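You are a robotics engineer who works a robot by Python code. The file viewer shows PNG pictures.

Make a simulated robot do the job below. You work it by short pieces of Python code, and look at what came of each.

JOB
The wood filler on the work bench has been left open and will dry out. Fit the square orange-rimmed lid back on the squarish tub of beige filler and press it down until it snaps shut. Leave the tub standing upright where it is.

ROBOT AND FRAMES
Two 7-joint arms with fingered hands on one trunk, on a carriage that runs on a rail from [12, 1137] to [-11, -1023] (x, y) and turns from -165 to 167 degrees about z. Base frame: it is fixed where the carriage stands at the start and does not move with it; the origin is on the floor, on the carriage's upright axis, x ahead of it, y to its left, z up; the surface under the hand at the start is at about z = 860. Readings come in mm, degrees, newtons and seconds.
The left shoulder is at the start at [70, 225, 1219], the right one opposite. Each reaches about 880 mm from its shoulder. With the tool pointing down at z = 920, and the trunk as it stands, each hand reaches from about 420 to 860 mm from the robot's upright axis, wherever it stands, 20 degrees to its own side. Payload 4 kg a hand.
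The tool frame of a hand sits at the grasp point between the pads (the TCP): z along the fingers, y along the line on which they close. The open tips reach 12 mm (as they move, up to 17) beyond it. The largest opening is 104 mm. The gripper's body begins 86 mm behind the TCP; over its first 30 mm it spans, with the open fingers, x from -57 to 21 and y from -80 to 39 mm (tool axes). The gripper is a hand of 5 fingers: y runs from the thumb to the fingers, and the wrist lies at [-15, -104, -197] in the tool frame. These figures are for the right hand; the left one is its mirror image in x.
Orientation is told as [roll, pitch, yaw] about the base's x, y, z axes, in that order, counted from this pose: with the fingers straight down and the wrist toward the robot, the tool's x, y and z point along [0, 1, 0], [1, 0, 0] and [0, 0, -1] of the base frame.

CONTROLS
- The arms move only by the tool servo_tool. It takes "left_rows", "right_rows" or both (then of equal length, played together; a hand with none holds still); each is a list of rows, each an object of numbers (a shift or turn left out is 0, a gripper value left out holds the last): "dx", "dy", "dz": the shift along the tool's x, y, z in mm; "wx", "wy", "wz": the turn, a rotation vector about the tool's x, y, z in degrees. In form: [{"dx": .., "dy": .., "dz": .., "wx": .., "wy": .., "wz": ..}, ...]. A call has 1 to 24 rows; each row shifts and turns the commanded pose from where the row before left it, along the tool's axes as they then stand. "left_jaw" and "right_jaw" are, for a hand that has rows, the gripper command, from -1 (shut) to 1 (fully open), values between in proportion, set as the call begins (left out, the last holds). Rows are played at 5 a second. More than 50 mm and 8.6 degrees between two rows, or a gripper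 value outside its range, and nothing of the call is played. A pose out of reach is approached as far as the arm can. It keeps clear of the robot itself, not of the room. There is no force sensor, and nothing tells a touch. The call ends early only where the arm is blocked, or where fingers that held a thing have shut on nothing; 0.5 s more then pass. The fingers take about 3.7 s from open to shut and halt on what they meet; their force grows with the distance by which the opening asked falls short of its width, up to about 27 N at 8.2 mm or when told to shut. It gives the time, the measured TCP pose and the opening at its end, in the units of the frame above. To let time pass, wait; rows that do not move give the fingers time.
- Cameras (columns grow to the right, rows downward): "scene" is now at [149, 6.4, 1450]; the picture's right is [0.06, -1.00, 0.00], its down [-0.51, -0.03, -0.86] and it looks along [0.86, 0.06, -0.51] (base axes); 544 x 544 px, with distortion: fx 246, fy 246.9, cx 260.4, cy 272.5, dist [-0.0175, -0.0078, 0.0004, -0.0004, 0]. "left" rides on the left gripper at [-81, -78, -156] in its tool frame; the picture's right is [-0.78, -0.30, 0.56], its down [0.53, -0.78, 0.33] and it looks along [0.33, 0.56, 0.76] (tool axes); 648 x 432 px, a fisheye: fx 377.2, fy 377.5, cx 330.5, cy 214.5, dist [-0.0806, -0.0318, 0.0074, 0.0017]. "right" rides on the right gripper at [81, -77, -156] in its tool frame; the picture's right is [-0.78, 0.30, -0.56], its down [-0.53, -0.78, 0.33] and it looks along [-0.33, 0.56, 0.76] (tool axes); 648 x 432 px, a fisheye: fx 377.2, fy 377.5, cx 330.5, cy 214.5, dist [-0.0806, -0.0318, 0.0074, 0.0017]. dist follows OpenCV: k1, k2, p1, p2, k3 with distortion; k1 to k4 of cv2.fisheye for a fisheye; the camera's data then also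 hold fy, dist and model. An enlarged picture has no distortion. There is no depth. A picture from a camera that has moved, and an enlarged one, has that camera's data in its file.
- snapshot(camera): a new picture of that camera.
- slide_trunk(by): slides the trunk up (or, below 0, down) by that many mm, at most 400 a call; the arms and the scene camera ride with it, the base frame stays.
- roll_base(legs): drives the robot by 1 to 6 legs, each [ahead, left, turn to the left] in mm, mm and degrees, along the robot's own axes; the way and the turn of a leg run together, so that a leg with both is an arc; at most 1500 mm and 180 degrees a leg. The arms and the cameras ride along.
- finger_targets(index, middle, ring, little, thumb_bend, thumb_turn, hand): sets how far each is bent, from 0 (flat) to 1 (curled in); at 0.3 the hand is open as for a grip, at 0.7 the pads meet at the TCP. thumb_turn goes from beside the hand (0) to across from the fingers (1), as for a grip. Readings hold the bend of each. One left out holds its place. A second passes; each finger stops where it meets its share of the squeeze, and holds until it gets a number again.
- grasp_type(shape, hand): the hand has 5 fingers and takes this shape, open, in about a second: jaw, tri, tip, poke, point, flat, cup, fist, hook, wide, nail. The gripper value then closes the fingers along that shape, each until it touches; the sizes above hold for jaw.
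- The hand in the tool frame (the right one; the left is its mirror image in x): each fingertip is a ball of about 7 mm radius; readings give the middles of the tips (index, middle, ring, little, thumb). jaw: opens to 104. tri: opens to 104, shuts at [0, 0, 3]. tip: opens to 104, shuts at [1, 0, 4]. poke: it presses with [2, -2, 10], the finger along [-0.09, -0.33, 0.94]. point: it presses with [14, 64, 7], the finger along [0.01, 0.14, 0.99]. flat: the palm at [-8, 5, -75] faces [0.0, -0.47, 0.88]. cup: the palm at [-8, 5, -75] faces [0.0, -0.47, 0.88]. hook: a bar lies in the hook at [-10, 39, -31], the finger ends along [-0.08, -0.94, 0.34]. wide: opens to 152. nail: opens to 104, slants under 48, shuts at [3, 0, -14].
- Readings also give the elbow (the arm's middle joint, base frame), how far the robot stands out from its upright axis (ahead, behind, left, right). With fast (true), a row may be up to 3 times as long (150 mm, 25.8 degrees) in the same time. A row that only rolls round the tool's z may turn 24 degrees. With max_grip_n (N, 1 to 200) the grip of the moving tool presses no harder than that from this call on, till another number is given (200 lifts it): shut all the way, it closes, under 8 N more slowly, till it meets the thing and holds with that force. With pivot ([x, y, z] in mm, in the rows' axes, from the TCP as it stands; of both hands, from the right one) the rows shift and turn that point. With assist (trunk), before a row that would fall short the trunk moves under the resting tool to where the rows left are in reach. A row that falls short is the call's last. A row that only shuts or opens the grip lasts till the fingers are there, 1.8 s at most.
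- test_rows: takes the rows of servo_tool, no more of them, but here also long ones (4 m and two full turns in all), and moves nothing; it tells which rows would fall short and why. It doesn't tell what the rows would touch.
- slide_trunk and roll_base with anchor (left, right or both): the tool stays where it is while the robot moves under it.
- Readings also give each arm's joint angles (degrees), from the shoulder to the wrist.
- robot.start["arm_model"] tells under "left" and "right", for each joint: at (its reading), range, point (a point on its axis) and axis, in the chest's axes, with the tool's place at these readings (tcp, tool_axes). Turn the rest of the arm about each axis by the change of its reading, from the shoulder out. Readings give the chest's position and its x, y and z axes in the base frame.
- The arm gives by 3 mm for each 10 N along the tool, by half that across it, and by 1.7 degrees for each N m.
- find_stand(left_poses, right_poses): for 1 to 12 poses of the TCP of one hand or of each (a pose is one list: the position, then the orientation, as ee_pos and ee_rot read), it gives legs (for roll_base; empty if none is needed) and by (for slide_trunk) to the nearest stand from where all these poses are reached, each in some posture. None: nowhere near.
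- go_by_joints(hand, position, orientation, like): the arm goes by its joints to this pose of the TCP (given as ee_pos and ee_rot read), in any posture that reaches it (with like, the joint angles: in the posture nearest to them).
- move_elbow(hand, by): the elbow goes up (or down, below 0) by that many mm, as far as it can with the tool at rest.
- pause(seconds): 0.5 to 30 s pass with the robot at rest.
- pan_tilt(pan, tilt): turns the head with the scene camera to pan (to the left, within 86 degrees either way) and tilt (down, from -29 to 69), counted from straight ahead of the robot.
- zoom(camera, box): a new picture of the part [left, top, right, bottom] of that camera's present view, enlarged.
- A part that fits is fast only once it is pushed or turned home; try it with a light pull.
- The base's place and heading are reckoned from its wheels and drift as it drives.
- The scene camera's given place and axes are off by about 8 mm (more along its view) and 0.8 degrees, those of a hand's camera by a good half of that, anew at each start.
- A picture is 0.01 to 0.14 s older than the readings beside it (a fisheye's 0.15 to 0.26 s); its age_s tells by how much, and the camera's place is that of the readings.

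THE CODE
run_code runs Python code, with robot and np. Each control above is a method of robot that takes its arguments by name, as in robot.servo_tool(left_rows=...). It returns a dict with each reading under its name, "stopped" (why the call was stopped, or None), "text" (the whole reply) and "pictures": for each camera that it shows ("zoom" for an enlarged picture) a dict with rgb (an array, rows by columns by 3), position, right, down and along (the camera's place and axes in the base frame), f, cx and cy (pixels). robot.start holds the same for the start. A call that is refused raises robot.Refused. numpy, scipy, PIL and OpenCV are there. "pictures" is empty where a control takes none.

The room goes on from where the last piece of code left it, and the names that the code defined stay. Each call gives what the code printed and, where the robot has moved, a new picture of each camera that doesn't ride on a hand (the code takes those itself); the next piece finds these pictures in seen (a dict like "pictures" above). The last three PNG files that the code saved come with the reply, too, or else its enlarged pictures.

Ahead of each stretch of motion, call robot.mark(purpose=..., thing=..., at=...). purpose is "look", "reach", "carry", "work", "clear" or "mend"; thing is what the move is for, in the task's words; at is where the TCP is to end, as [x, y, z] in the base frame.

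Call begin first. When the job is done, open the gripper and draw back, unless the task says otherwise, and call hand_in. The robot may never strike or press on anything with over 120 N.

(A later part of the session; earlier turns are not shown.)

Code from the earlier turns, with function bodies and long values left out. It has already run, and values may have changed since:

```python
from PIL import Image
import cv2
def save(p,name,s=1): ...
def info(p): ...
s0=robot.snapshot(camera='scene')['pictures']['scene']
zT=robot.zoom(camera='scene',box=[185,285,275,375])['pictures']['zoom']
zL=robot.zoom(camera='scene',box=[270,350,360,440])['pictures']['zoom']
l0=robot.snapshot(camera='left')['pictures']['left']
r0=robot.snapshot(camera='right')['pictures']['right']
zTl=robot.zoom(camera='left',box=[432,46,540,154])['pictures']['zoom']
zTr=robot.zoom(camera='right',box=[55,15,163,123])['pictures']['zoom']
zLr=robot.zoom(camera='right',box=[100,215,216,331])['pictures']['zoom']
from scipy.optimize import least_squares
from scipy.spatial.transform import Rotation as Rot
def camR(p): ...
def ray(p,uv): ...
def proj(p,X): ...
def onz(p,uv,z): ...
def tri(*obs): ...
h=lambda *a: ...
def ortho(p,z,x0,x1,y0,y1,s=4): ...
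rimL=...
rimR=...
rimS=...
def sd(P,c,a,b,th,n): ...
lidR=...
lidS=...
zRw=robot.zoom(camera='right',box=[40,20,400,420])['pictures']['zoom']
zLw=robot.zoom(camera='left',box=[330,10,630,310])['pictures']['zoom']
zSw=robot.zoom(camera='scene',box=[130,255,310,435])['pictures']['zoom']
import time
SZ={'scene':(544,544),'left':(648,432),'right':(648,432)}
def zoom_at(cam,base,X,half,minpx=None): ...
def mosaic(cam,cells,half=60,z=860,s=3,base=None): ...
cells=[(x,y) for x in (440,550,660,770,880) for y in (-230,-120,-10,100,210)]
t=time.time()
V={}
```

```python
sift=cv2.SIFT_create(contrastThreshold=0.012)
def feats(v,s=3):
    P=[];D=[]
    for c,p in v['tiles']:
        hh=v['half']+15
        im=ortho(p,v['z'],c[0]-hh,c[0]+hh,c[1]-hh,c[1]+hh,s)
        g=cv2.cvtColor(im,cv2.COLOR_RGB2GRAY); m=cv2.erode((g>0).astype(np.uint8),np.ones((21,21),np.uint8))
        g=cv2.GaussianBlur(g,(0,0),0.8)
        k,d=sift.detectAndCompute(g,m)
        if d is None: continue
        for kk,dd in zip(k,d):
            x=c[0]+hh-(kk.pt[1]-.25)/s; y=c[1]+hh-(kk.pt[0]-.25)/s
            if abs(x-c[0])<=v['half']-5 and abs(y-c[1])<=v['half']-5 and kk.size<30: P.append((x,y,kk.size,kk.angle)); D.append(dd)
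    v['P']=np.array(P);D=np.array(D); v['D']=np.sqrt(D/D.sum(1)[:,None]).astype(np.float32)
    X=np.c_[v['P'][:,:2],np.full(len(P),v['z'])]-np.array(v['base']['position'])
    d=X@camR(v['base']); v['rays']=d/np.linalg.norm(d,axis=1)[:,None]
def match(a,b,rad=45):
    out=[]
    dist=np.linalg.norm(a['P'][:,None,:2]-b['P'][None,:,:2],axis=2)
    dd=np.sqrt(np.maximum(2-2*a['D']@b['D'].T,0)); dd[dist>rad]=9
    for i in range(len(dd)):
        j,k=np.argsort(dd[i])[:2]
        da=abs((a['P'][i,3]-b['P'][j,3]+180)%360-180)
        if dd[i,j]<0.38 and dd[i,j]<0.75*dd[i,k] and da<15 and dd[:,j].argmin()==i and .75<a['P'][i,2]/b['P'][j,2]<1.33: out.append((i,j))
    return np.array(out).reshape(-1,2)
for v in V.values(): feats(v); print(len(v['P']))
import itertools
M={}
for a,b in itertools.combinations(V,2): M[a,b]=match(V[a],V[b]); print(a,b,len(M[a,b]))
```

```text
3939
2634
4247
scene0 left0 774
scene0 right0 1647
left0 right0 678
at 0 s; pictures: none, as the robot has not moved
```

```python
CAMS=['scene','left','right']
PRI={'scene':np.r_[[np.radians(.5)]*3,4,4,7],'left':np.r_[[np.radians(.3)]*3,2.5,2.5,4],'right':np.r_[[np.radians(.3)]*3,2.5,2.5,4]}
PV=np.r_[[np.radians(.07)]*3,.6,.6,.6]
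def pose_of(base,e):
    R=camR(base); return R@Rot.from_rotvec(e[:3]).as_matrix(), np.array(base['position'])+R@e[3:]
def unpack(x,names):
    mount={c:x[6*i:6*i+6]*PRI[c] for i,c in enumerate(CAMS)}
    ev={n:mount[V[n]['cam']]+x[20+6*i:26+6*i]*PV for i,n in enumerate(names)}
    return mount,ev
def pairtri(a,b,ev,idx=None):
    m=M[a,b] if idx is None else M[a,b][idx]
    Ra,oa=pose_of(V[a]['base'],ev[a]);Rb,ob=pose_of(V[b]['base'],ev[b])
    da=V[a]['rays'][m[:,0]]@Ra.T;db=V[b]['rays'][m[:,1]]@Rb.T
    n=np.cross(da,db);nn=np.linalg.norm(n,axis=1);w=ob-oa
    gap=n@w/nn
    ta=(np.cross(w,db)*n).sum(1)/nn**2;tb=(np.cross(w,da)*n).sum(1)/nn**2
    return gap,(oa+da*ta[:,None]+ob+db*tb[:,None])/2,nn
def solve(x0,names,sets):
    def res(x):
        mount,ev=unpack(x,names);r=[x[:18],[x[18]/3],x[20:]]
        for k,(ok,tb,bd) in sets.items():
            gap,X,nn=pairtri(*k,ev); w=min(1,np.sqrt(150/max(ok.sum(),1)))/.15
            r+=[gap[ok]*w,(X[tb,2]-860-x[18])*nn[tb]*w,(X[bd,2]-870-x[19])*nn[bd]*w]
        return np.concatenate(r+[[x[19]/50]])
    return least_squares(res,x0,loss='linear')
names=list(V); x=np.zeros(20+6*len(names))
for th in (30,2,.6,.4):
    mount,ev=unpack(x,names);sets={}
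    for k in M:
        gap,X,nn=pairtri(*k,ev);ok=abs(gap)<th;sets[k]=(ok,ok&False,ok&False)
    r=solve(x,names,sets);x=r.x
mount,ev=unpack(x,names);print(x.round(2))
def planes(X):
    rng=np.random.default_rng(0);out=[]
    for _ in range(3):
        best=None
        for _ in range(500):
            s=X[rng.choice(len(X),3,replace=False)]
            try:c=np.linalg.solve(np.c_[s[:,:2]-[600,0],np.ones(3)],s[:,2])
            except: continue
            i=abs(np.c_[X[:,:2]-[600,0],np.ones(len(X))]@c-X[:,2])<.7
            if best is None or i.sum()>best.sum():best=i
        c=np.linalg.lstsq(np.c_[X[best,:2]-[600,0],np.ones(best.sum())],X[best,2],rcond=None)[0];out.append((best.sum(),c.round(4),X[best].mean(0).round(1)));X=X[~best]
        if len(X)<10:break
    return out
for k in M:
    gap,X,nn=pairtri(*k,ev);ok=sets[k][0];print(k,ok.sum(),gap[ok].std());[print('  ',p) for p in planes(X[ok])]
```

```text
[ 0.07  0.3  -0.42 -0.   -0.57 -0.05  0.   -0.09  0.43  2.4   0.24 -2.08  0.15  0.07  0.97 -1.18 -2.32  0.01  0.    0.    0.01  0.04 -0.06 -0.   -0.09 -0.
  0.   -0.02  0.1   0.58  0.06 -0.31  0.03  0.02  0.23 -0.28 -0.56  0.  ]
('scene0', 'left0') 730 0.12400751558744359
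   (np.int64(363), array([ -0.0048,   0.0046, 873.807 ]), array([668.2, -77.2, 873.1]))
   (np.int64(245), array([ -0.0043,   0.0057, 858.1525]), array([592. , 132.9, 858.9]))
   (np.int64(63), array([  0.196 ,   0.037 , 911.0814]), array([666.4,  68.2, 926.6]))
('scene0', 'right0') 1566 0.1308518903865392
   (np.int64(824), array([ -0.0065,   0.0054, 874.0164]), array([ 657.1, -113.1,  873. ]))
   (np.int64(340), array([ -0.007 ,   0.0051, 881.6872]), array([ 529.4, -105.5,  881.6]))
   (np.int64(248), array([ -0.0059,   0.0061, 858.0588]), array([569.2, 119.1, 859. ]))
('left0', 'right0') 636 0.11836358896013235
   (np.int64(348), array([ -0.0038,   0.0057, 873.814 ]), array([666. , -72.3, 873.2]))
   (np.int64(213), array([ -0.0055,   0.006 , 858.0927]), array([617.1, 115.9, 858.7]))
   (np.int64(31), array([  0.2308,  -0.0308, 914.9429]), array([623. , 102.7, 917.1]))
at 0 s; pictures: none, as the robot has not moved
```

```python
PRI={'scene':np.r_[[np.radians(.5)]*3,5,5,8],'left':np.r_[[np.radians(.35)]*3,3.5,3.5,5],'right':np.r_[[np.radians(.35)]*3,3.5,3.5,5]}
def mksets(ev,th=.4):
    allX=np.concatenate([pairtri(*k,ev)[1][(abs(pairtri(*k,ev)[0])<th)&(pairtri(*k,ev)[2]>.25)] for k in M if len(M[k])])
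    pl=[c for n,c,m in planes(allX) if abs(c[0])<.05]
    cb=min(pl,key=lambda c:abs(c[2]-875)); ct=cb-[0,0,15.8]
    S={}
    for k in M:
        if len(M[k])<5: continue
        gap,X,nn=pairtri(*k,ev);ok=abs(gap)<th;A=np.c_[X[:,:2]-[600,0],np.ones(len(X))]
        tol=np.clip(.35/nn,.8,2.5)
        S[k]=(ok,ok&(abs(A@ct-X[:,2])<tol),ok&(abs(A@cb-X[:,2])<tol))
    return S
sets=mksets(ev);r=solve(x,names,sets);x=r.x;mount,ev=unpack(x,names)
print(x.round(2),'table',860+x[18],'board',870+x[19])
def corr(p,e):
    R,o=pose_of(p,e);q=dict(p);q.update(position=o,right=R[:,0],down=R[:,1],along=R[:,2]);return q
def fitsq(obs,v0):
    r=least_squares(lambda v:np.concatenate([sd(onz(p,uv,v[6]),v[:2],v[2],v[3],np.radians(v[4]),v[5]) for p,uv in obs]),v0,loss='soft_l1',f_scale=.3)
    return r.x.round(2),r.fun.std().round(2)
cS=lambda p:corr(p,ev['scene0']);cL=lambda p:corr(p,ev['left0']);cR=lambda p:corr(p,ev['right0'])
print('tub',fitsq([(cL(zTl),rimL),(cR(zTr),rimR),(cS(zT),rimS)],[745,153,48,48,45,5,912]))
print('lid',fitsq([(cR(zLr),lidR),(cS(zL),lidS)],[530,-110,52,52,0,5,880]))
for k in M:
    gap,X,nn=pairtri(*k,ev);ok=sets[k][0];print(k,ok.sum(),gap[ok].std());[print('  ',p) for p in planes(X[ok])]
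def fitcirc(obs,v0):
    def f(v):
        return np.concatenate([sd(onz(p,uv,v[2]),v[:2],v[3],v[4],np.radians(v[5]),2) for p,uv in obs])
    r=least_squares(f,v0);return r.x.round(1),r.fun.std().round(2)
g=lambda *a:(np.array(a,float)+.5)/1.5-.5
cupobs=[(cR(zTr),h((487,150),(510,92),(600,62),(720,75),(850,130),(970,205),(1040,290),(1062,370),(1035,425),(930,448),(780,420),(640,345),(530,245))),(cS(zSw),h((385,225),(410,185),(470,162),(540,162),(585,190),(591,220),(560,258),(490,278),(420,268))),(cL(l0),g((546,90),(570,58),(615,43),(648,58),(655,85),(635,115),(600,135)))]
print('cup',fitcirc(cupobs,[820,220,980,60,55,0]))
vaseobs=[(cS(zSw),h((88,215),(115,170),(190,133),(270,125),(335,145),(357,180),(335,222),(270,255),(180,268),(110,252))),(cL(l0),g((434,200),(450,150),(490,110),(540,97),(580,112),(594,155),(575,205),(530,240),(480,252),(445,235)))]
print('vase',fitcirc(vaseobs,[720,320,1080,70,65,0]))
```

```text
[ 0.64  0.57 -1.01 -0.23  0.07  0.68  0.81  0.05 -0.45  2.77 -0.02 -1.41  0.61  1.12  0.57 -1.68 -1.98  0.23  3.51  9.02  0.09  0.08 -0.14 -0.03  0.01  0.05
  0.16  0.01 -0.09  0.47 -0.   -0.17  0.12  0.22  0.11 -0.29 -0.34  0.03] table 863.5112016650899 board 879.0190475692184
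code4:52: RuntimeWarning: invalid value encountered in power
  r=np.linalg.norm(q,axis=1); g=((abs(q[:,0])/a)**n+(abs(q[:,1])/b)**n)**(1/n)
tub (array([745.11, 149.19,  47.53,  47.31,  45.3 ,   4.66, 916.89]), np.float64(0.43))
lid (array([ 535.45, -107.52,   51.42,   51.14,   -0.55,    4.75,  886.73]), np.float64(0.47))
('scene0', 'left0') 728 0.11997089318011028
   (np.int64(363), array([  0.0002,  -0.0005, 878.9594]), array([668.2, -77.6, 879. ]))
   (np.int64(244), array([  0.0006,   0.0002, 863.5268]), array([593.1, 129.1, 863.5]))
   (np.int64(62), array([  0.193 ,   0.0301, 916.3916]), array([662.2,  67.2, 930.4]))
('scene0', 'right0') 1564 0.12969300516900253
   (np.int64(825), array([ -0.0008,   0.0002, 879.1096]), array([ 657.1, -112.8,  879. ]))
   (np.int64(340), array([ -0.0015,  -0.0001, 886.6717]), array([ 531. , -105.3,  886.8]))
   (np.int64(245), array([ -0.0003,   0.0007, 863.4038]), array([569.6, 116.4, 863.5]))
('left0', 'right0') 636 0.11769410875661403
   (np.int64(348), array([  0.0014,   0.0005, 878.9626]), array([665.7, -72.5, 879. ]))
   (np.int64(214), array([ -0.0003,   0.0005, 863.4631]), array([616.7, 112.9, 863.5]))
   (np.int64(30), array([  0.2369,  -0.0329, 919.1502]), array([626.4,  96. , 922.3]))
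cup (array([832. , 218.1, 972. ,  58.8,  57.3,   1.4]), np.float64(1.65))
vase (array([ 707.8,  304.6, 1065.6,   58.8,   62.5,  119.9]), np.float64(1.05))
at 0 s; pictures: none, as the robot has not moved
```

```python
zF=robot.zoom(camera='scene',box=[345,245,440,340])['pictures']['zoom']; save(zF,'a.png',2)
zF2=robot.zoom(camera='right',box=[320,155,428,263])['pictures']['zoom']; save(zF2,'b.png',1.5)
zF3=robot.zoom(camera='right',box=[250,324,358,432])['pictures']['zoom']; save(zF3,'c.png',1.5)
```

```text
at 0 s; pictures: a.png, b.png, c.png
```

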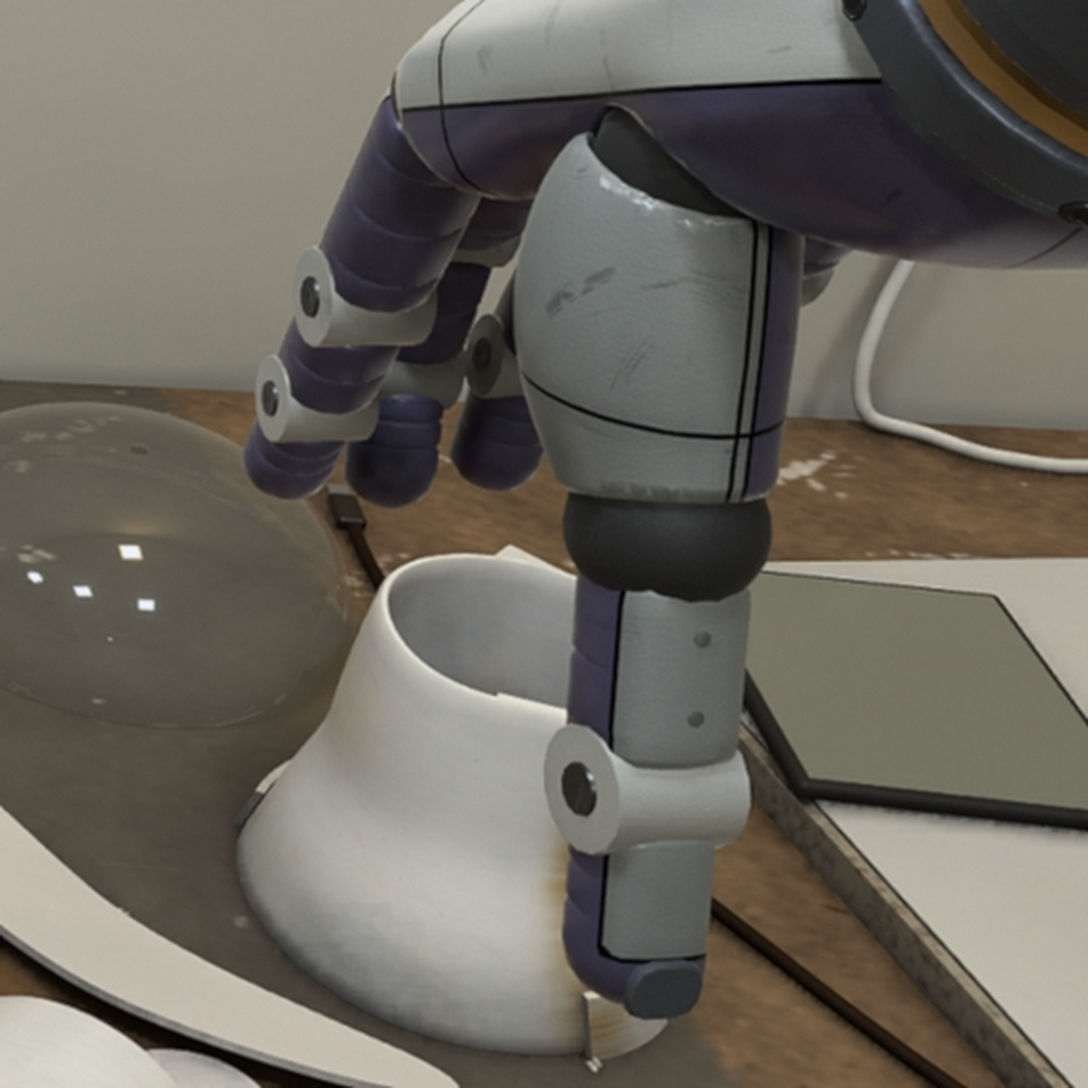

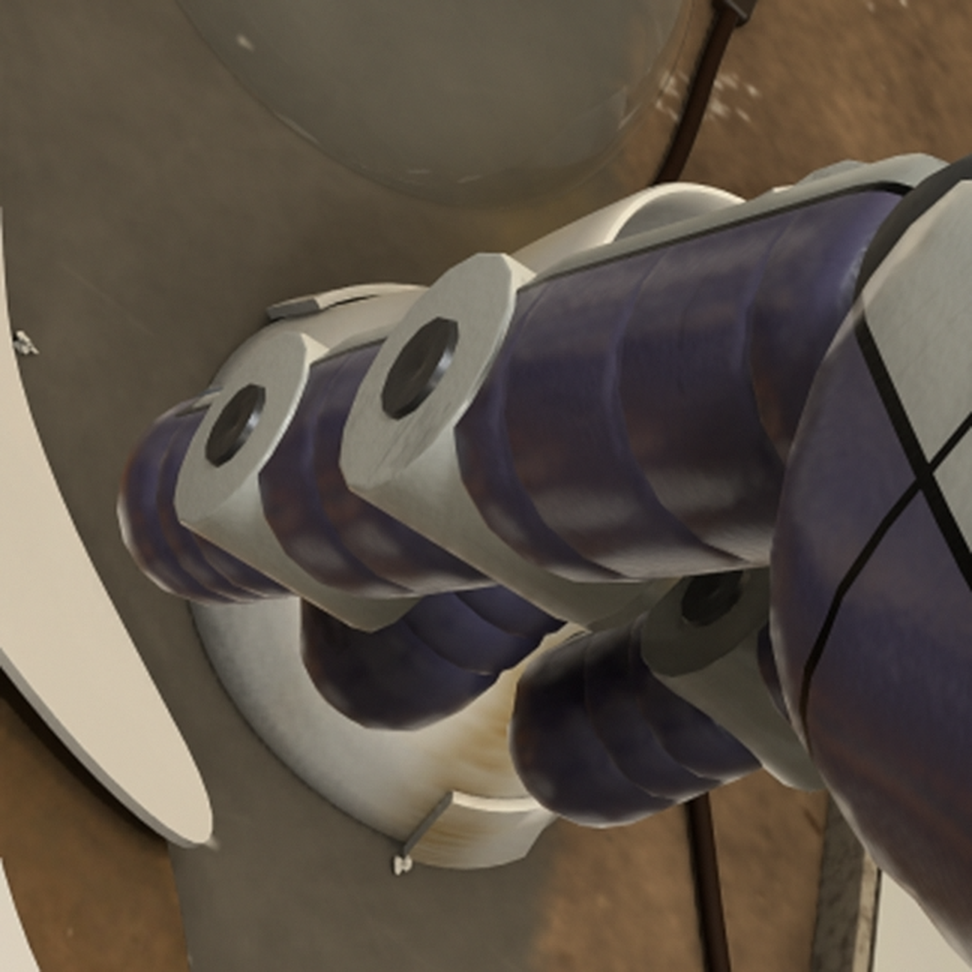

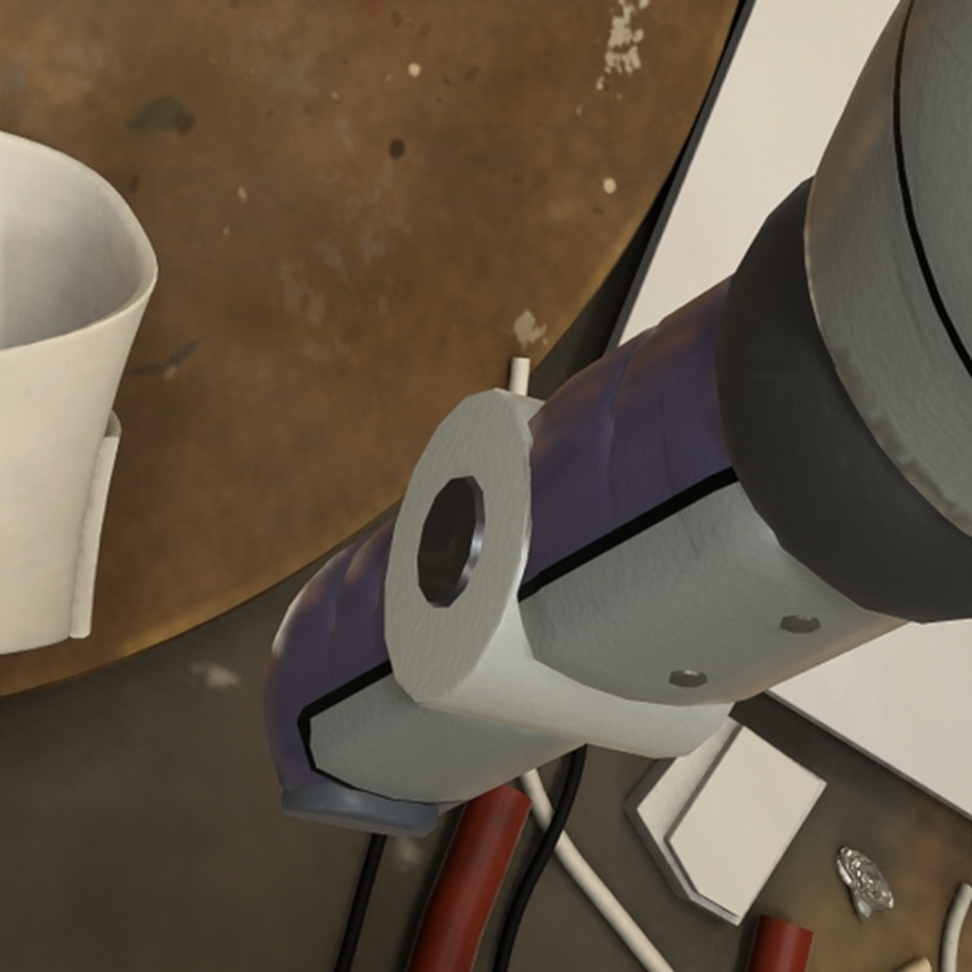

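```python
st=robot.start
def Rtool(rpy): return Rot.from_euler('xyz',rpy,degrees=True).as_matrix()@np.array([[0,1,0],[1,0,0],[0,0,-1.]]).T
def totool(X,r,hand='right'): return (np.array(X)-np.array(r[hand+'_ee_pos']))@Rtool(r[hand+'_ee_rot'])
for nm,a,b,pb in (('PIP',(310,297),(420,368),zF2),('DIP',(270,398),(235,425),zF2),('thumbIP',(579,789),(450,541),zF3),('midtip',(392,460),(385,648),zF2),('ringtip',(497,445),(600,742),zF2)):
    X,e=tri((cS(zF),h(*a)),(cR(pb),g(*b)));print(nm,totool(X,st).round(1),e)
zCs=zoom_at('scene',s0,[825,210,960],85); zCl=zoom_at('left',l0,[830,215,965],70)
save(zCs,'a.png',2);save(zCl,'b.png',2)
zH=robot.zoom(camera='scene',box=[340,135,544,339])['pictures']['zoom']; save(zH,'c.png',2)
```

```text
PIP [ 20.  40. -32.] [0.1, 0.1]
DIP [18.2 48.1 -8.9] [0.1, 0.1]
thumbIP [ 13.9 -55.5 -15.5] [0.2, 0.2]
midtip [-4.  49.7  2.8] [0.4, 0.4]
ringtip [-21.   51.9   0.5] [0.2, 0.2]
at 0 s; pictures: a.png, b.png, c.png
```

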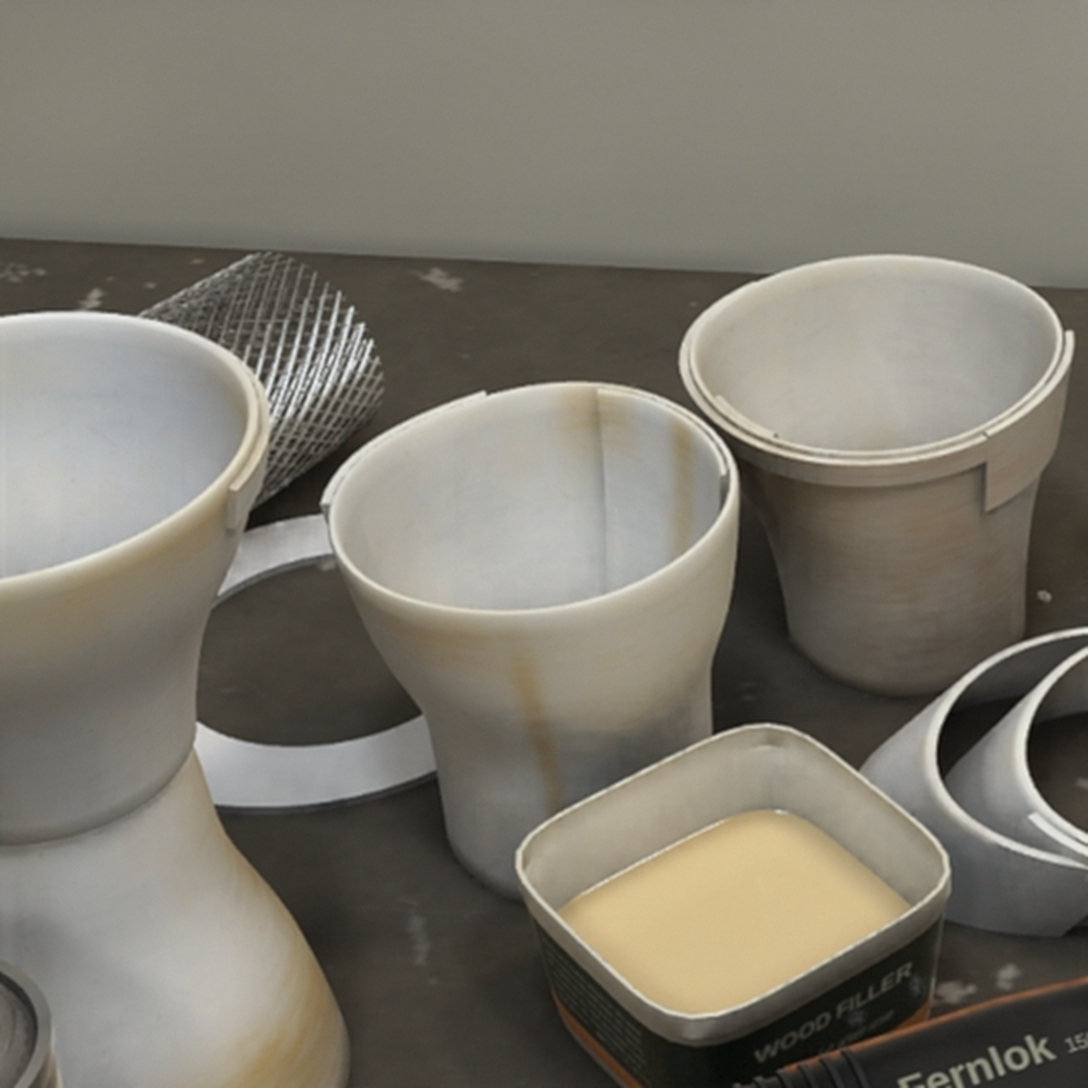

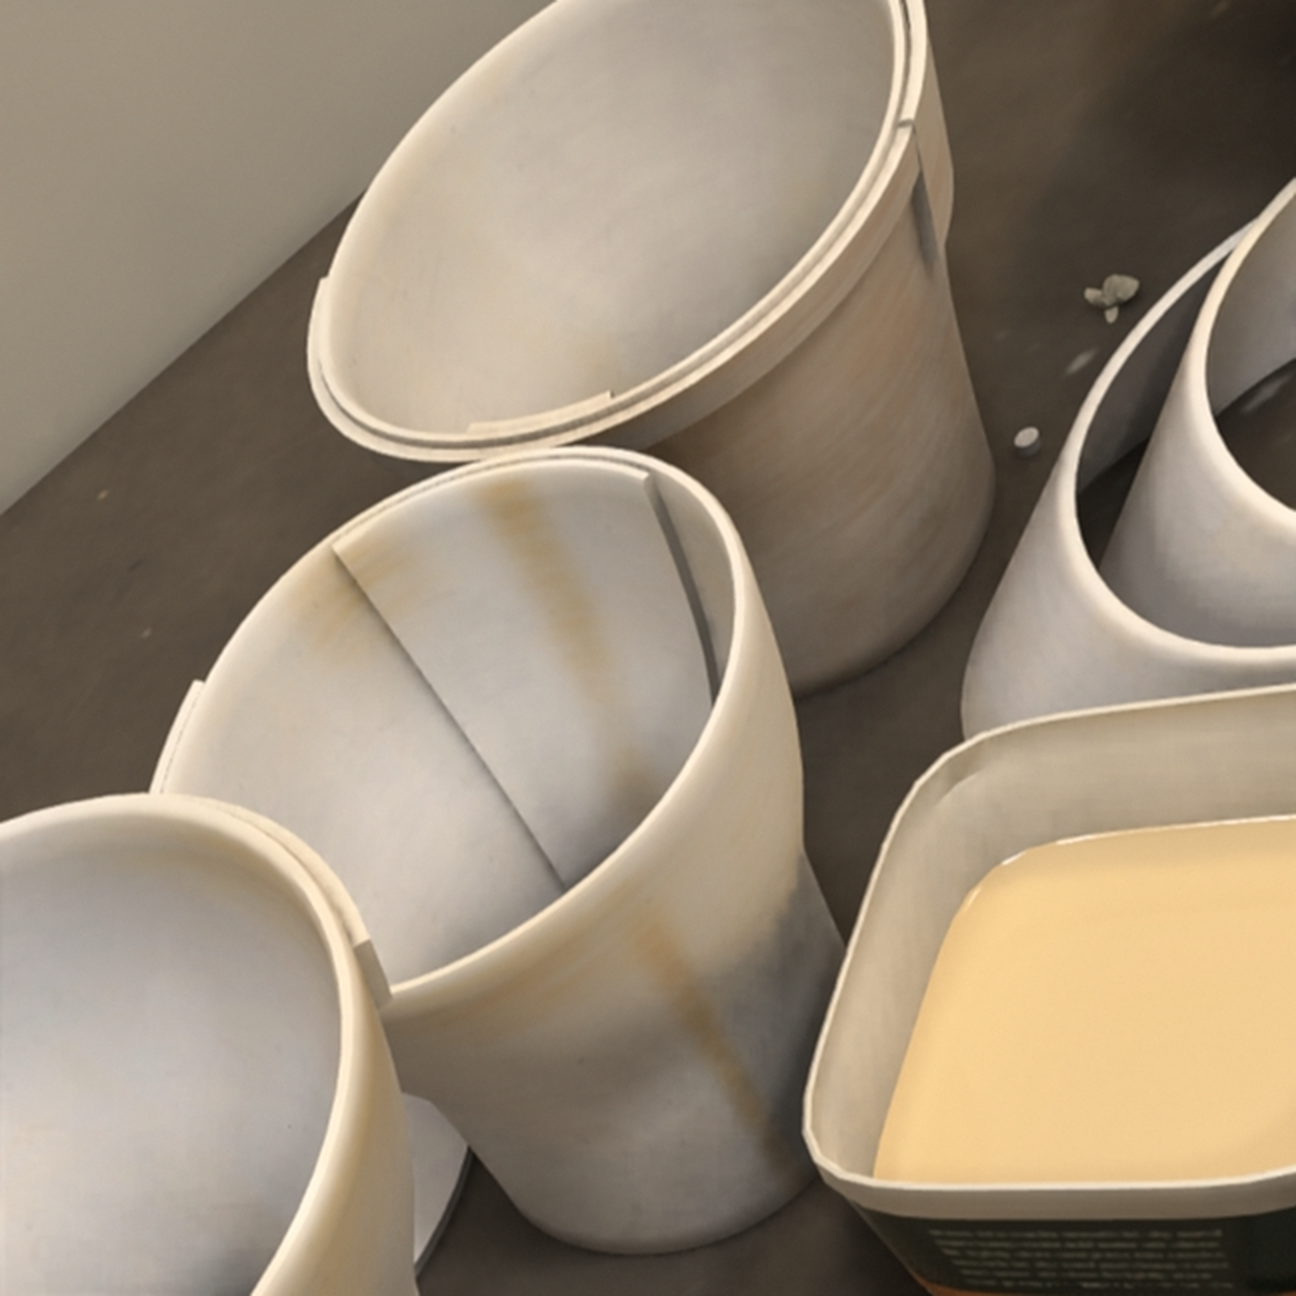

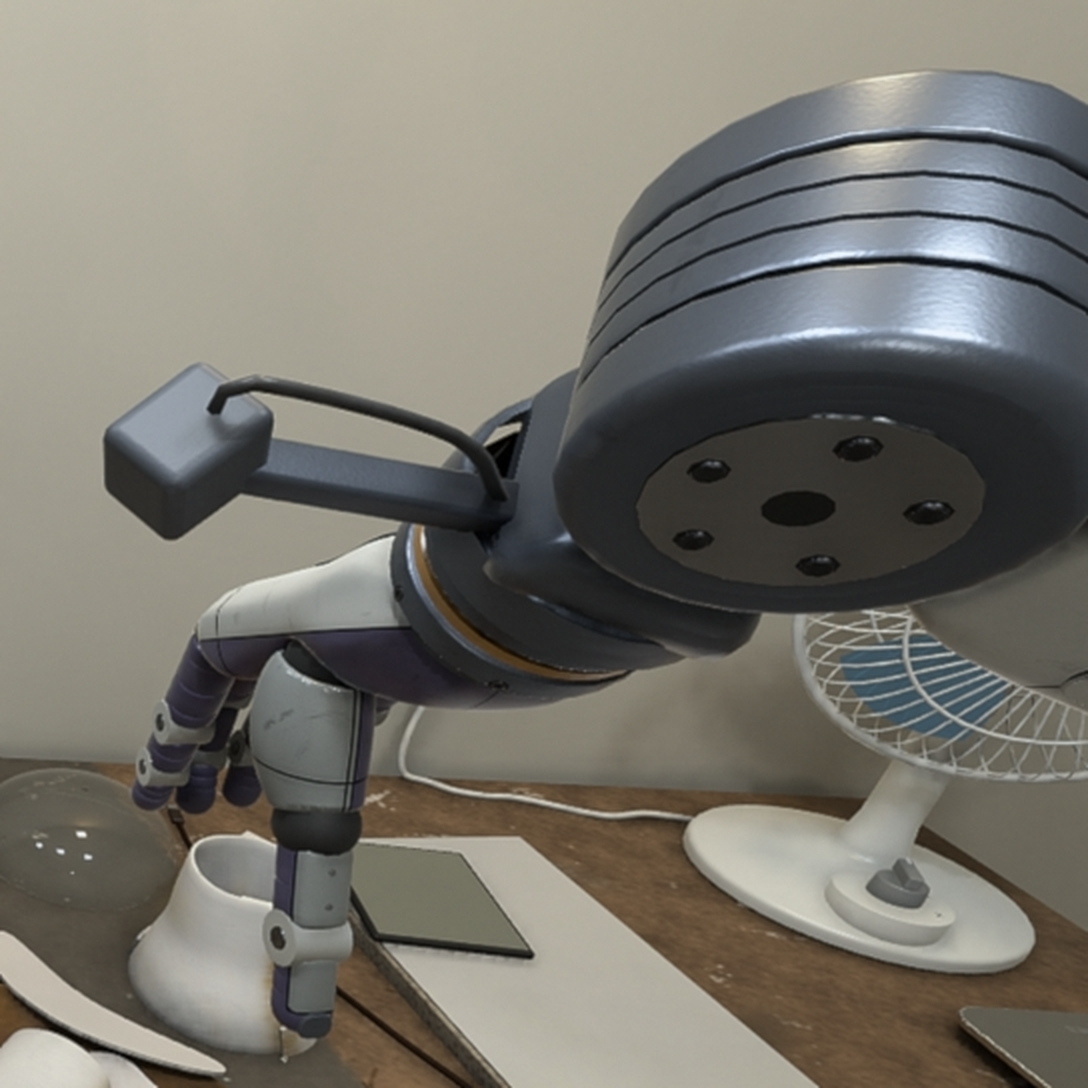

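```python
cupR=h((490,150),(512,96),(600,68),(720,78),(850,133),(968,207),(1038,290),(1058,370),(1033,418),(930,441),(780,413),(640,338),(533,240))
cupS=h((331,530),(345,478),(400,428),(490,394),(580,384),(660,398),(718,440),(735,490),(715,535),(650,585),(570,610),(480,615),(400,601),(345,565))
cupL=h((395,992),(480,955),(570,900),(650,825),(715,720),(742,610),(730,530),(680,475),(590,451),(500,461),(400,500),(300,568),(230,650),(170,780))
def curve(v,t):
    r=v[3]+v[4]*np.cos(2*t)+v[5]*np.sin(2*t)+v[6]*np.cos(3*t)+v[7]*np.sin(3*t)
    return np.c_[v[0]+r*np.cos(t),v[1]+r*np.sin(t),v[2]+v[8]*np.cos(t)+v[9]*np.sin(t)+v[10]*np.cos(2*t)+v[11]*np.sin(2*t)]
tt=np.linspace(0,2*np.pi,3000)
def fitcurve(obs,v0):
    RR=[(np.array(p['position']),ray(p,uv)) for p,uv in obs]
    def f(v):
        C=curve(v,tt);o=[]
        for c,d in RR: o.append(np.linalg.norm(np.cross((C-c)[None],d[:,None]),axis=2).min(1))
        return np.r_[np.concatenate(o),v[4:]*.05]
    r=least_squares(f,np.r_[v0,np.zeros(8)],diff_step=None);return r.x,r.fun.std()
def tubframe(X,tub):
    a=np.radians(tub[4]);d=np.atleast_2d(X)-[tub[0],tub[1],tub[6]]
    return np.c_[-d[:,0]*np.sin(a)+d[:,1]*np.cos(a),d[:,0]*np.cos(a)+d[:,1]*np.sin(a),d[:,2]]
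def cupreport():
    global tub,cupv
    tub=fitsq([(cL(zTl),rimL),(cR(zTr),rimR),(cS(zT),rimS)],[745,153,48,48,45,5,912])[0];print('tub',tub)
    cupv,e=fitcurve([(cR(zTr),cupR),(cS(zCs),cupS),(cL(zCl),cupL)],[832,218,972,57]);print(cupv.round(1),e)
    print(tubframe(curve(cupv,np.radians(np.arange(165,290,12))),tub).round(1))
cupreport()
print('cup foot',tubframe(onz(cL(zCl),h((540,1222),(600,1250),(680,1252),(750,1225),(810,1185)),860+x[18]),tub).round(1))
# silhouette of the side that faces the tub, from the left camera, cut with the plane through the cup's axis
cx=tubframe(cupv[:3],tub)[0,0]
for uv in h((748,560),(770,630),(790,700),(802,780),(804,845),(825,895),(845,940)):
    p=cL(zCl);o=tubframe(p['position'],tub)[0];d=tubframe(p['position']+ray(p,uv)[0],tub)[0]-o
    print((o+d*(cx-o[0])/d[0]).round(1),d.round(2))
```

```text
tub [745.11 149.19  47.53  47.31  45.3    4.66 916.89]
[830.  217.3 972.7  54.6  -0.5  -1.6   0.5  -0.2   2.    1.    0.1   0.2] 0.24613164036061635
[[ 34.8  81.2  54.1]
 [ 27.6  72.4  53.9]
 [ 19.1  65.2  53.8]
 [  9.4  59.8  53.7]
 [ -1.1  56.2  53.8]
 [-12.2  54.7  53.9]
 [-23.4  55.4  54. ]
 [-34.3  58.4  54.2]
 [-44.4  63.8  54.5]
 [-53.2  71.1  54.8]
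 [-60.3  80.2  55.2]]
cup foot [[ 20.2 121.4 -53.4]
 [ 26.7 105.9 -53.4]
 [ 27.   88.5 -53.4]
 [ 20.9  75.8 -53.4]
 [ 12.1  66.2 -53.4]]
[-12.5  42.6  80.3] [-0.64  0.4  -0.65]
[-12.5  43.8  65.5] [-0.63  0.4  -0.67]
[-12.5  45.4  49.9] [-0.61  0.39 -0.69]
[-12.5  49.2  31.1] [-0.6   0.39 -0.7 ]
[-12.5  53.8  14.9] [-0.58  0.39 -0.72]
[-12.5  54.1   1.2] [-0.57  0.38 -0.73]
[-12.5  54.2 -11.7] [-0.56  0.37 -0.74]
at 0 s; pictures: none, as the robot has not moved
```

```python
print('bench edge',onz(cS(s0),[(0,519),(50,532),(95,543)],863).round())
print('ring foot',tubframe(onz(cR(zTr),h((1068,850),(1080,910),(1130,975),(1200,1020)),863),tub).round(1))
v,e=fitcurve([(cR(zTr),h((1290,762),(1210,765),(1160,795),(1143,850),(1165,920),(1215,980))),(cL(zTl),h((545,5),(490,90),(472,180),(495,270),(570,332),(680,348),(800,332),(900,298))),(cS(zT),[(440,102),(385,118),(355,150),(355,190),(390,213),(430,224)])],[835,68,900,52]);print('ring top',v.round(1),e, tubframe(v[:3],tub))
print('gun top',tubframe(tri((cR(zTr),h(828,1080)),(cS(zT),(340,333)))[0],tub))
for yaw in (0,45,90,110,135,-45):
    r=robot.find_stand(right_poses=[[745,149,922,0,0,yaw],[735,139,1000,0,0,yaw]]);print(yaw,r['text'])
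for yaw in (0,90):
    r=robot.find_stand(right_poses=[[745,149,922,0,0,135],[735,139,1000,0,0,135],[535,-108,890,0,0,yaw],[535,-108,980,0,0,yaw]]);print('both',yaw,r['text'])
```

```text
bench edge [[247. 474. 863.]
 [247. 369. 863.]
 [244. 283. 863.]]
ring foot [[-61.9  27.7 -53.9]
 [-60.3   5.3 -53.9]
 [-69.1 -17.6 -53.9]
 [-85.4 -32.8 -53.9]]
ring top [825.5  55.8 896.2  52.4   0.5   3.4   1.9  -0.    1.9  -1.6  -0.   -1.6] 0.40597346380544597 [[-122.83046292   -9.7904204   -20.66451827]]
gun top [[  21.49439025 -104.96496267   12.61      ]]
0 legs: [[0.7, 64.8, 0.0], [0.0, 0.0, 30.0]]
by: 0.0
45 legs: [[0.7, 70.3, 0.0], [0.0, 0.0, 30.0]]
by: -100.0
90 legs: [[0.0, 0.0, 60.0]]
by: 0.0
110 legs: [[0.7, 64.8, 0.0], [0.0, 0.0, 60.0]]
by: 0.0
135 legs: [[0.7, 70.3, 0.0], [0.0, 0.0, 60.0]]
by: 0.0
-45 legs: [[0.0, 0.0, 60.0]]
by: 0.0
both 0 legs: [[0.7, 70.3, 0.0], [0.0, 0.0, 60.0]]
by: 0.0
both 90 legs: [[0.7, 70.3, 0.0], [0.0, 0.0, 60.0]]
by: 0.0
at 0 s; pictures: scene
```

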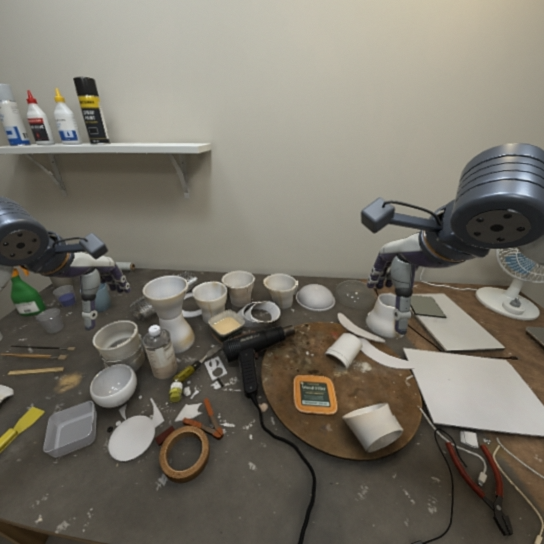

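```python
AM=robot.start['arm_model']['right']
def fk(q):
    R=np.eye(3);t=np.zeros(3);pts=[]
    for i in range(7):
        p=np.array(AM['point'][i]);a=np.array(AM['axis'][i]);Ri=Rot.from_rotvec(a/np.linalg.norm(a)*np.radians(q[i]-AM['at'][i])).as_matrix()
        pts.append(R@p+t);t=t+R@(p-Ri@p);R=R@Ri
    return R@np.array(AM['tcp'])+t,R@np.array(AM['tool_axes']).T,np.array(pts)
lo,hi=np.array(AM['range']).T
def ik(P,rpy,head,y0,q0,z0=1218):
    B=Rot.from_euler('z',head,degrees=True).as_matrix();o=np.array([0,y0,z0])
    p=B.T@(np.array(P)-o);Rg=B.T@Rtool(rpy)
    def f(q):
        a,R,_=fk(q);return np.r_[a-p,300*Rot.from_matrix(R.T@Rg).as_rotvec(),((q-(lo+hi)/2)/((hi-lo)/2))**3*.7,(q-q0)*.002]
    r=least_squares(f,np.clip(q0,lo+.1,hi-.1),bounds=(lo,hi));return r.x,np.linalg.norm(r.fun[:6]),B@fk(r.x)[2][3]+o
q0=np.array(AM['at'])
q1,e,el=ik([535,-108,890],[0,0,90],0,0,q0);print('grasp',q1.round(),e.round(2),el.round())
for head,y0 in ((45,70),(45,140),(50,100),(50,160),(55,100),(60,0),(60,70),(60,140),(70,70)):
    for P in ([745,149,922],[735,139,1000]):
        q,e,el=ik(P,[0,0,135],head,y0,q1);print(head,y0,P[2],q.round(),e.round(2),el.round())
print(fk(np.zeros(7))[2].round())
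```

```text
grasp [ 60.  39. -67.  89.  95. -66. -50.] 0.0 [ 311. -426. 1085.]
45 70 922 [  71.   49.  -65.   35.  110.  -96. -105.] 0.0 [ 542.  -53. 1149.]
45 70 1000 [ 80.  56. -73.  47. 117. -98. -97.] 0.0 [ 544.  -88. 1187.]
45 140 922 [  68.   58.  -66.   42.  114.  -97. -108.] 0.0 [ 536.  -38. 1153.]
45 140 1000 [  79.   65.  -74.   51.  119. -100. -101.] 0.0 [ 533.  -69. 1192.]
50 100 922 [  64.   63.  -62.   45.  114.  -95. -105.] 0.0 [ 545.  -58. 1151.]
50 100 1000 [ 76.  69. -71.  54. 119. -98. -98.] 0.0 [ 543.  -87. 1190.]
50 160 922 [  60.   69.  -61.   47.  117.  -96. -109.] 0.0 [ 536.  -36. 1158.]
50 160 1000 [  73.   76.  -70.   56.  121. -100. -102.] 0.0 [ 530.  -63. 1195.]
55 100 922 [  56.   71.  -56.   50.  117.  -94. -105.] 0.0 [ 547.  -61. 1155.]
55 100 1000 [ 69.  78. -65.  58. 121. -97. -98.] 0.0 [ 544.  -88. 1193.]
60 0 922 [  58.   66.  -55.   46.  114.  -92. -100.] 0.0 [ 561.  -88. 1148.]
60 0 1000 [ 70.  73. -63.  55. 118. -95. -92.] 0.0 [ 563. -116. 1186.]
60 70 922 [  47.   75.  -48.   52.  118.  -92. -103.] 0.0 [ 553.  -72. 1157.]
60 70 1000 [ 61.  82. -58.  60. 122. -96. -97.] 0.0 [ 550.  -97. 1196.]
60 140 922 [  27.   82.  -33.   53.  123.  -93. -109.] 0.0 [ 541.  -43. 1172.]
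60 140 1000 [  52.   91.  -57.   61.  128.  -96. -104.] 0.0 [ 533.  -67. 1218.]
70 70 922 [ -19.   76.   24.   55.  112.  -96. -103.] 0.0 [ 545.  -61. 1142.]
70 70 1000 [ -28.   75.   47.   63.  107. -106.  -94.] 0.0 [ 541.  -75. 1148.]
[[  70. -155.    0.]
 [  70. -225.    0.]
 [  70. -225. -102.]
 [  90. -225. -340.]
 [  70. -225. -442.]
 [  70. -225. -660.]
 [  70. -225. -715.]]
at 0 s; pictures: none, as the robot has not moved
```

```python
from scipy.spatial.transform import Slerp
cmdP=np.array(st['right_ee_pos'],float);cmdR=Rtool(st['right_ee_rot'])
def mkrows(way,step=35,ang=8.2):
    P,R=cmdP.copy(),cmdR.copy();rows=[]
    for w in way:
        P1=np.array(w[0],float);R1=Rtool(w[1]) if np.shape(w[1])==(3,) else w[1];s=w[2] if len(w)>2 else step
        rv=Rot.from_matrix(R.T@R1).as_rotvec()
        n=int(max(1,np.ceil(np.linalg.norm(P1-P)/s),np.ceil(np.degrees(np.linalg.norm(rv))/ang)))
        dP=(P1-P)/n
        for i in range(n):
            d=R.T@dP;wv=np.degrees(rv)/n
            rows.append(dict(zip(('dx','dy','dz','wx','wy','wz'),map(float,np.r_[d,wv]))))
            P=P+dP;R=R@Rot.from_rotvec(rv/n).as_matrix()
    return rows,P,R
def show(r):
    print('stopped',r['stopped'],'| pos',r['right_ee_pos'],'rot',r['right_ee_rot'],'cmd',cmdP.round(1),'w',r['right_grip_width'],'t',r['clock'])
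    print(' tips',r['right_fingertips'],'bend',r['right_bend']);print(' q',r['right_joint angles'],'elbow',r['right_elbow'],'base',r['robot x, y, heading'],'chest',r['chest position'])
def go(way,step=35,**kw):
    global cmdP,cmdR,last
    rows,P,R=mkrows(way,step);assert len(rows)<=24,len(rows)
    last=robot.servo_tool(right_rows=rows,**kw);cmdP,cmdR=P,R;show(last);return last
way=[([535,-108,1000],[0,0,89.5])]
print(robot.test_rows(right_rows=mkrows(way)[0])['text'])
robot.mark(purpose='reach',thing='square orange-rimmed lid',at=[535,-108,890])
show(robot.grasp_type(shape='wide',hand='right'))
r1=go(way,right_jaw=0.62);print(r1['text'],r1['pictures'].keys())
p=robot.snapshot(camera='right')['pictures']['right'];save(p,'a.png',1.5)
```

```text
every row is in reach
right fingertips at the last pose, as now bent (base frame): [[528.0, -49.0, 998.0], [545.0, -48.0, 997.0], [562.0, -48.0, 1001.0], [577.0, -50.0, 1020.0], [534.0, -166.0, 999.0]]
stopped None | pos [489.1, -181.8, 1209.3] rot [0.0, 0.0, 0.0] cmd [ 489.1 -181.8 1209.3] w 148.4 t 0.9
 tips [[6.1, 81.7, -13.3], [-10.4, 79.7, -10.9], [-28.9, 79.2, -12.6], [-44.6, 74.9, -34.2], [0.1, -82.5, -13.7]] bend [0.14, 0.18, 0.16, 0.03, 0.0, 1.0]
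 q [109.5, 51.8, -76.5, 119.6, 80.5, -94.9, 66.2] elbow [280.7, -482.0, 1298.8] base [-1.2, 0.1, 0.0] chest [0.3, 1.2, 1218.2]
stopped None | pos [535.1, -105.2, 1000.2] rot [0.1, 0.1, 89.7] cmd [ 535. -108. 1000.] w 122.9 t 3.6
 tips [[5.6, 67.5, -3.6], [-11.7, 68.3, -1.6], [-27.9, 68.9, -6.0], [-43.0, 66.2, -26.7], [-0.1, -68.7, -4.4]] bend [0.25, 0.25, 0.24, 0.17, 0.0, 0.98]
 q [78.8, 42.7, -77.9, 93.9, 106.7, -67.0, -43.6] elbow [330.3, -444.3, 1171.3] base [-1.2, 0.1, 0.0] chest [0.2, 0.7, 1218.4]
clock: 3.6
left_ee_pos: [525.5, 338.5, 1146.7]
left_ee_rot: [0.0, 0.0, -0.1]
left_grip_width: 103.5
left_shape: jaw
left_bend: [0.3, 0.3, 0.3, 0.3, 0.3, 0.97]
left_fingertips: [[-6.2, 58.4, 3.2], [11.0, 58.7, 3.6], [28.0, 59.4, 0.4], [42.5, 56.7, -18.6], [-0.1, -59.2, 1.5]]
left_joint angles: [57.7, 59.3, -24.2, 113.9, 63.4, -100.8, 33.4]
left_elbow: [229.9, 511.8, 1135.4]
right_ee_pos: [535.1, -105.2, 1000.2]
right_ee_rot: [0.1, 0.1, 89.7]
right_grip_width: 122.9
right_shape: wide
right_bend: [0.25, 0.25, 0.24, 0.17, 0.0, 0.98]
right_fingertips: [[5.6, 67.5, -3.6], [-11.7, 68.3, -1.6], [-27.9, 68.9, -6.0], [-43.0, 66.2, -26.7], [-0.1, -68.7, -4.4]]
right_joint angles: [78.8, 42.7, -77.9, 93.9, 106.7, -67.0, -43.6]
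right_elbow: [330.3, -444.3, 1171.3]
right joints allow a turn about the tool's z of: [220.0, -140.0]
trunk travel left (down, up): [-714.0, 226.0]
robot x, y, heading: [-1.2, 0.1, 0.0]
stands out: [602.0, 228.0, 1358.0, 1244.0]
chest position: [0.2, 0.7, 1218.4]
chest axes: [[1.0, 0.0, -0.0003], [0.0, 1.0, -0.0002], [0.0003, 0.0002, 1.0]]
head pan, tilt: [3.7, 30.5] dict_keys([])
at 4 s; pictures: scene, a.png
```

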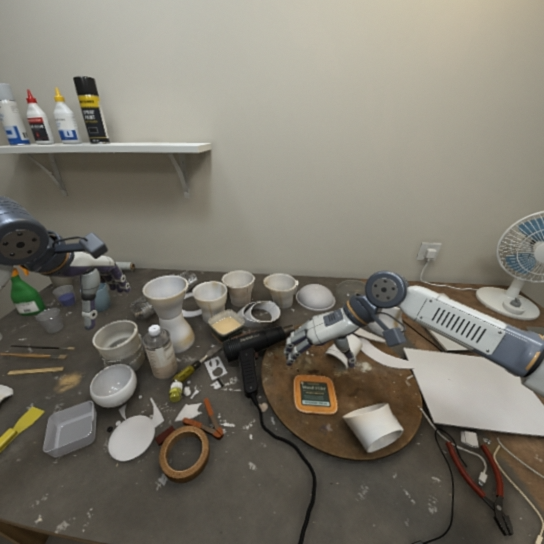

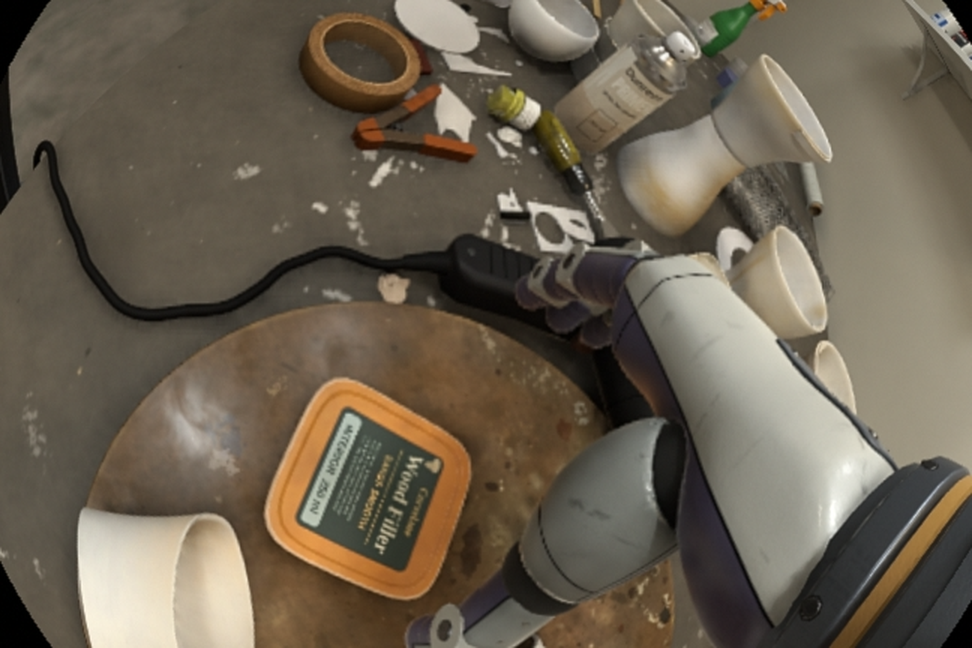

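```python
def addview(name,cam,cells,z=875,half=60):
    global x,names,ev,mount,sets
    V[name]=mosaic(cam,cells,half=half,z=z);feats(V[name])
    for o in V:
        if o!=name and np.linalg.norm(np.array(V[o]['base']['position'])-V[name]['base']['position'])>60: M[o,name]=match(V[o],V[name]);print(o,len(M[o,name]))
    names=list(V);x=np.r_[x,np.zeros(20+6*len(names)-len(x))]
def resolve(ths=(15,3,1,.5)):
    global x,ev,mount,sets
    for th in ths:
        mount,ev=unpack(x,names);S={}
        for k in M:
            if len(M[k])<5: continue
            if k in sets: S[k]=sets[k];continue
            gap,X,nn=pairtri(*k,ev);ok=abs(gap-np.median(gap))<th;S[k]=(ok,ok&False,ok&False)
        x=solve(x,names,S).x
    for _ in range(2):
        mount,ev=unpack(x,names);sets=mksets(ev);x=solve(x,names,sets).x
    mount,ev=unpack(x,names);print(x[:18].round(2).reshape(3,6),x[20:].round(1).reshape(-1,6),'table',860+x[18],'board',870+x[19],sep='\n')
    for k in sets: print(k,sets[k][0].sum(),len(M[k]),pairtri(*k,ev)[0][sets[k][0]].std().round(2))
addview('right1','right',[(x_,y_) for x_ in (420,530,640) for y_ in (-120,-10,100)]+[(620,210)])
resolve()
print('lid',fitsq([(cR(zLr),lidR),(cS(zL),lidS)],[530,-110,52,52,0,5,880]));cupreport()
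def tipsW(r): return np.array(r['right_ee_pos'])+np.array(r['right_fingertips'])@Rtool(r['right_ee_rot']).T
def drawtips(p,r,s=2):
    im=cv2.resize(np.asarray(p['rgb']).astype(np.uint8),None,fx=s,fy=s,interpolation=cv2.INTER_CUBIC)
    for T,rad in zip(tipsW(r),(7,7,7,7,8)):
        d=T-p['position'];d/=np.linalg.norm(d);a=np.cross(d,[0,0,1]);a/=np.linalg.norm(a);b=np.cross(d,a)
        for u in proj(p,T+rad*(np.outer(np.cos(tt[::100]),a)+np.outer(np.sin(tt[::100]),b))):
            cv2.circle(im,tuple(int(round(k)) for k in (u+.5)*s-.5),2,(0,255,0),-1)
    return im
s1=robot.snapshot(camera='scene')['pictures']['scene']
zs1=zoom_at('scene',s1,[535,-105,1005],80);zr1=robot.zoom(camera='right',box=[325,140,433,248])['pictures']['zoom']
Image.fromarray(drawtips(corr(zs1,mount['scene']),r1)).save('a.png');Image.fromarray(drawtips(corr(zr1,mount['right']),r1)).save('b.png')
print(info(s1),info(V['right1']['base']),totool(V['right1']['base']['position'],r1),totool(r0['position'],st))
```

```text
scene0 688
left0 219
right0 847
[[ 0.68  0.36 -1.15 -0.1  -0.33  0.05]
 [ 0.63 -0.08 -0.73  1.6   0.12 -1.38]
 [ 0.61  1.14  1.11 -0.51 -2.38 -0.15]]
[[ 0.1  0.1 -0.2 -0.  -0.   0. ]
 [ 0.1 -0.  -0.1  0.3  0.  -0.2]
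 [ 1.2 -0.3 -4.  -1.1  0.3  1.4]
 [-1.   0.5  4.2  1.  -0.7 -1.4]]
table
858.5022389399667
board
874.3374558057372
('scene0', 'left0') 726 774 0.12
('scene0', 'right0') 1560 1647 0.13
('left0', 'right0') 637 678 0.12
('scene0', 'right1') 672 688 0.09
('left0', 'right1') 215 219 0.11
('right0', 'right1') 835 847 0.08
lid (array([ 538.79, -109.49,   52.27,   51.97,   -0.42,    4.75,  882.07]), np.float64(0.48))
tub [751.27 151.86  48.31  48.08  45.43   4.66 912.79]
[837.6 221.1 969.5  55.5  -0.5  -1.7   0.6  -0.3   2.1   1.1  -0.1   0.4] 0.2568704478929021
[[ 35.1  82.6  54.6]
 [ 27.9  73.8  54.5]
 [ 19.2  66.4  54.4]
 [  9.4  60.8  54.5]
 [ -1.2  57.1  54.6]
 [-12.5  55.5  54.8]
 [-23.9  56.2  55. ]
 [-34.9  59.3  55.3]
 [-45.1  64.8  55.5]
 [-54.   72.3  55.8]
 [-61.2  81.5  56.1]]
{'position': [149.4, 6.6, 1449.2], 'right': [0.0646, -0.9979, 0.0001], 'down': [-0.5067, -0.0329, -0.8615], 'along': [0.8597, 0.0555, -0.5078], 'f': 246.0, 'cx': 260.4, 'cy': 272.5, 'fy': 246.9, 'dist': [-0.0175, -0.0078, 0.0004, -0.0004, 0.0], 'model': 'radial', 'age_s': 0.041} {'position': [453.2, -182.6, 1155.6], 'right': [0.7793, 0.2928, 0.554], 'down': [0.5292, -0.781, -0.3316], 'along': [0.3356, 0.5517, -0.7636], 'f': 377.2, 'cx': 330.5, 'cy': 214.5, 'fy': 377.5, 'dist': [-0.0806, -0.0318, 0.0074, 0.0017], 'model': 'fisheye', 'age_s': 0.186} [  81.76447615  -78.09886995 -155.12145871] [  81.8  -77.8 -156.9]
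at 4 s; pictures: a.png, b.png
```

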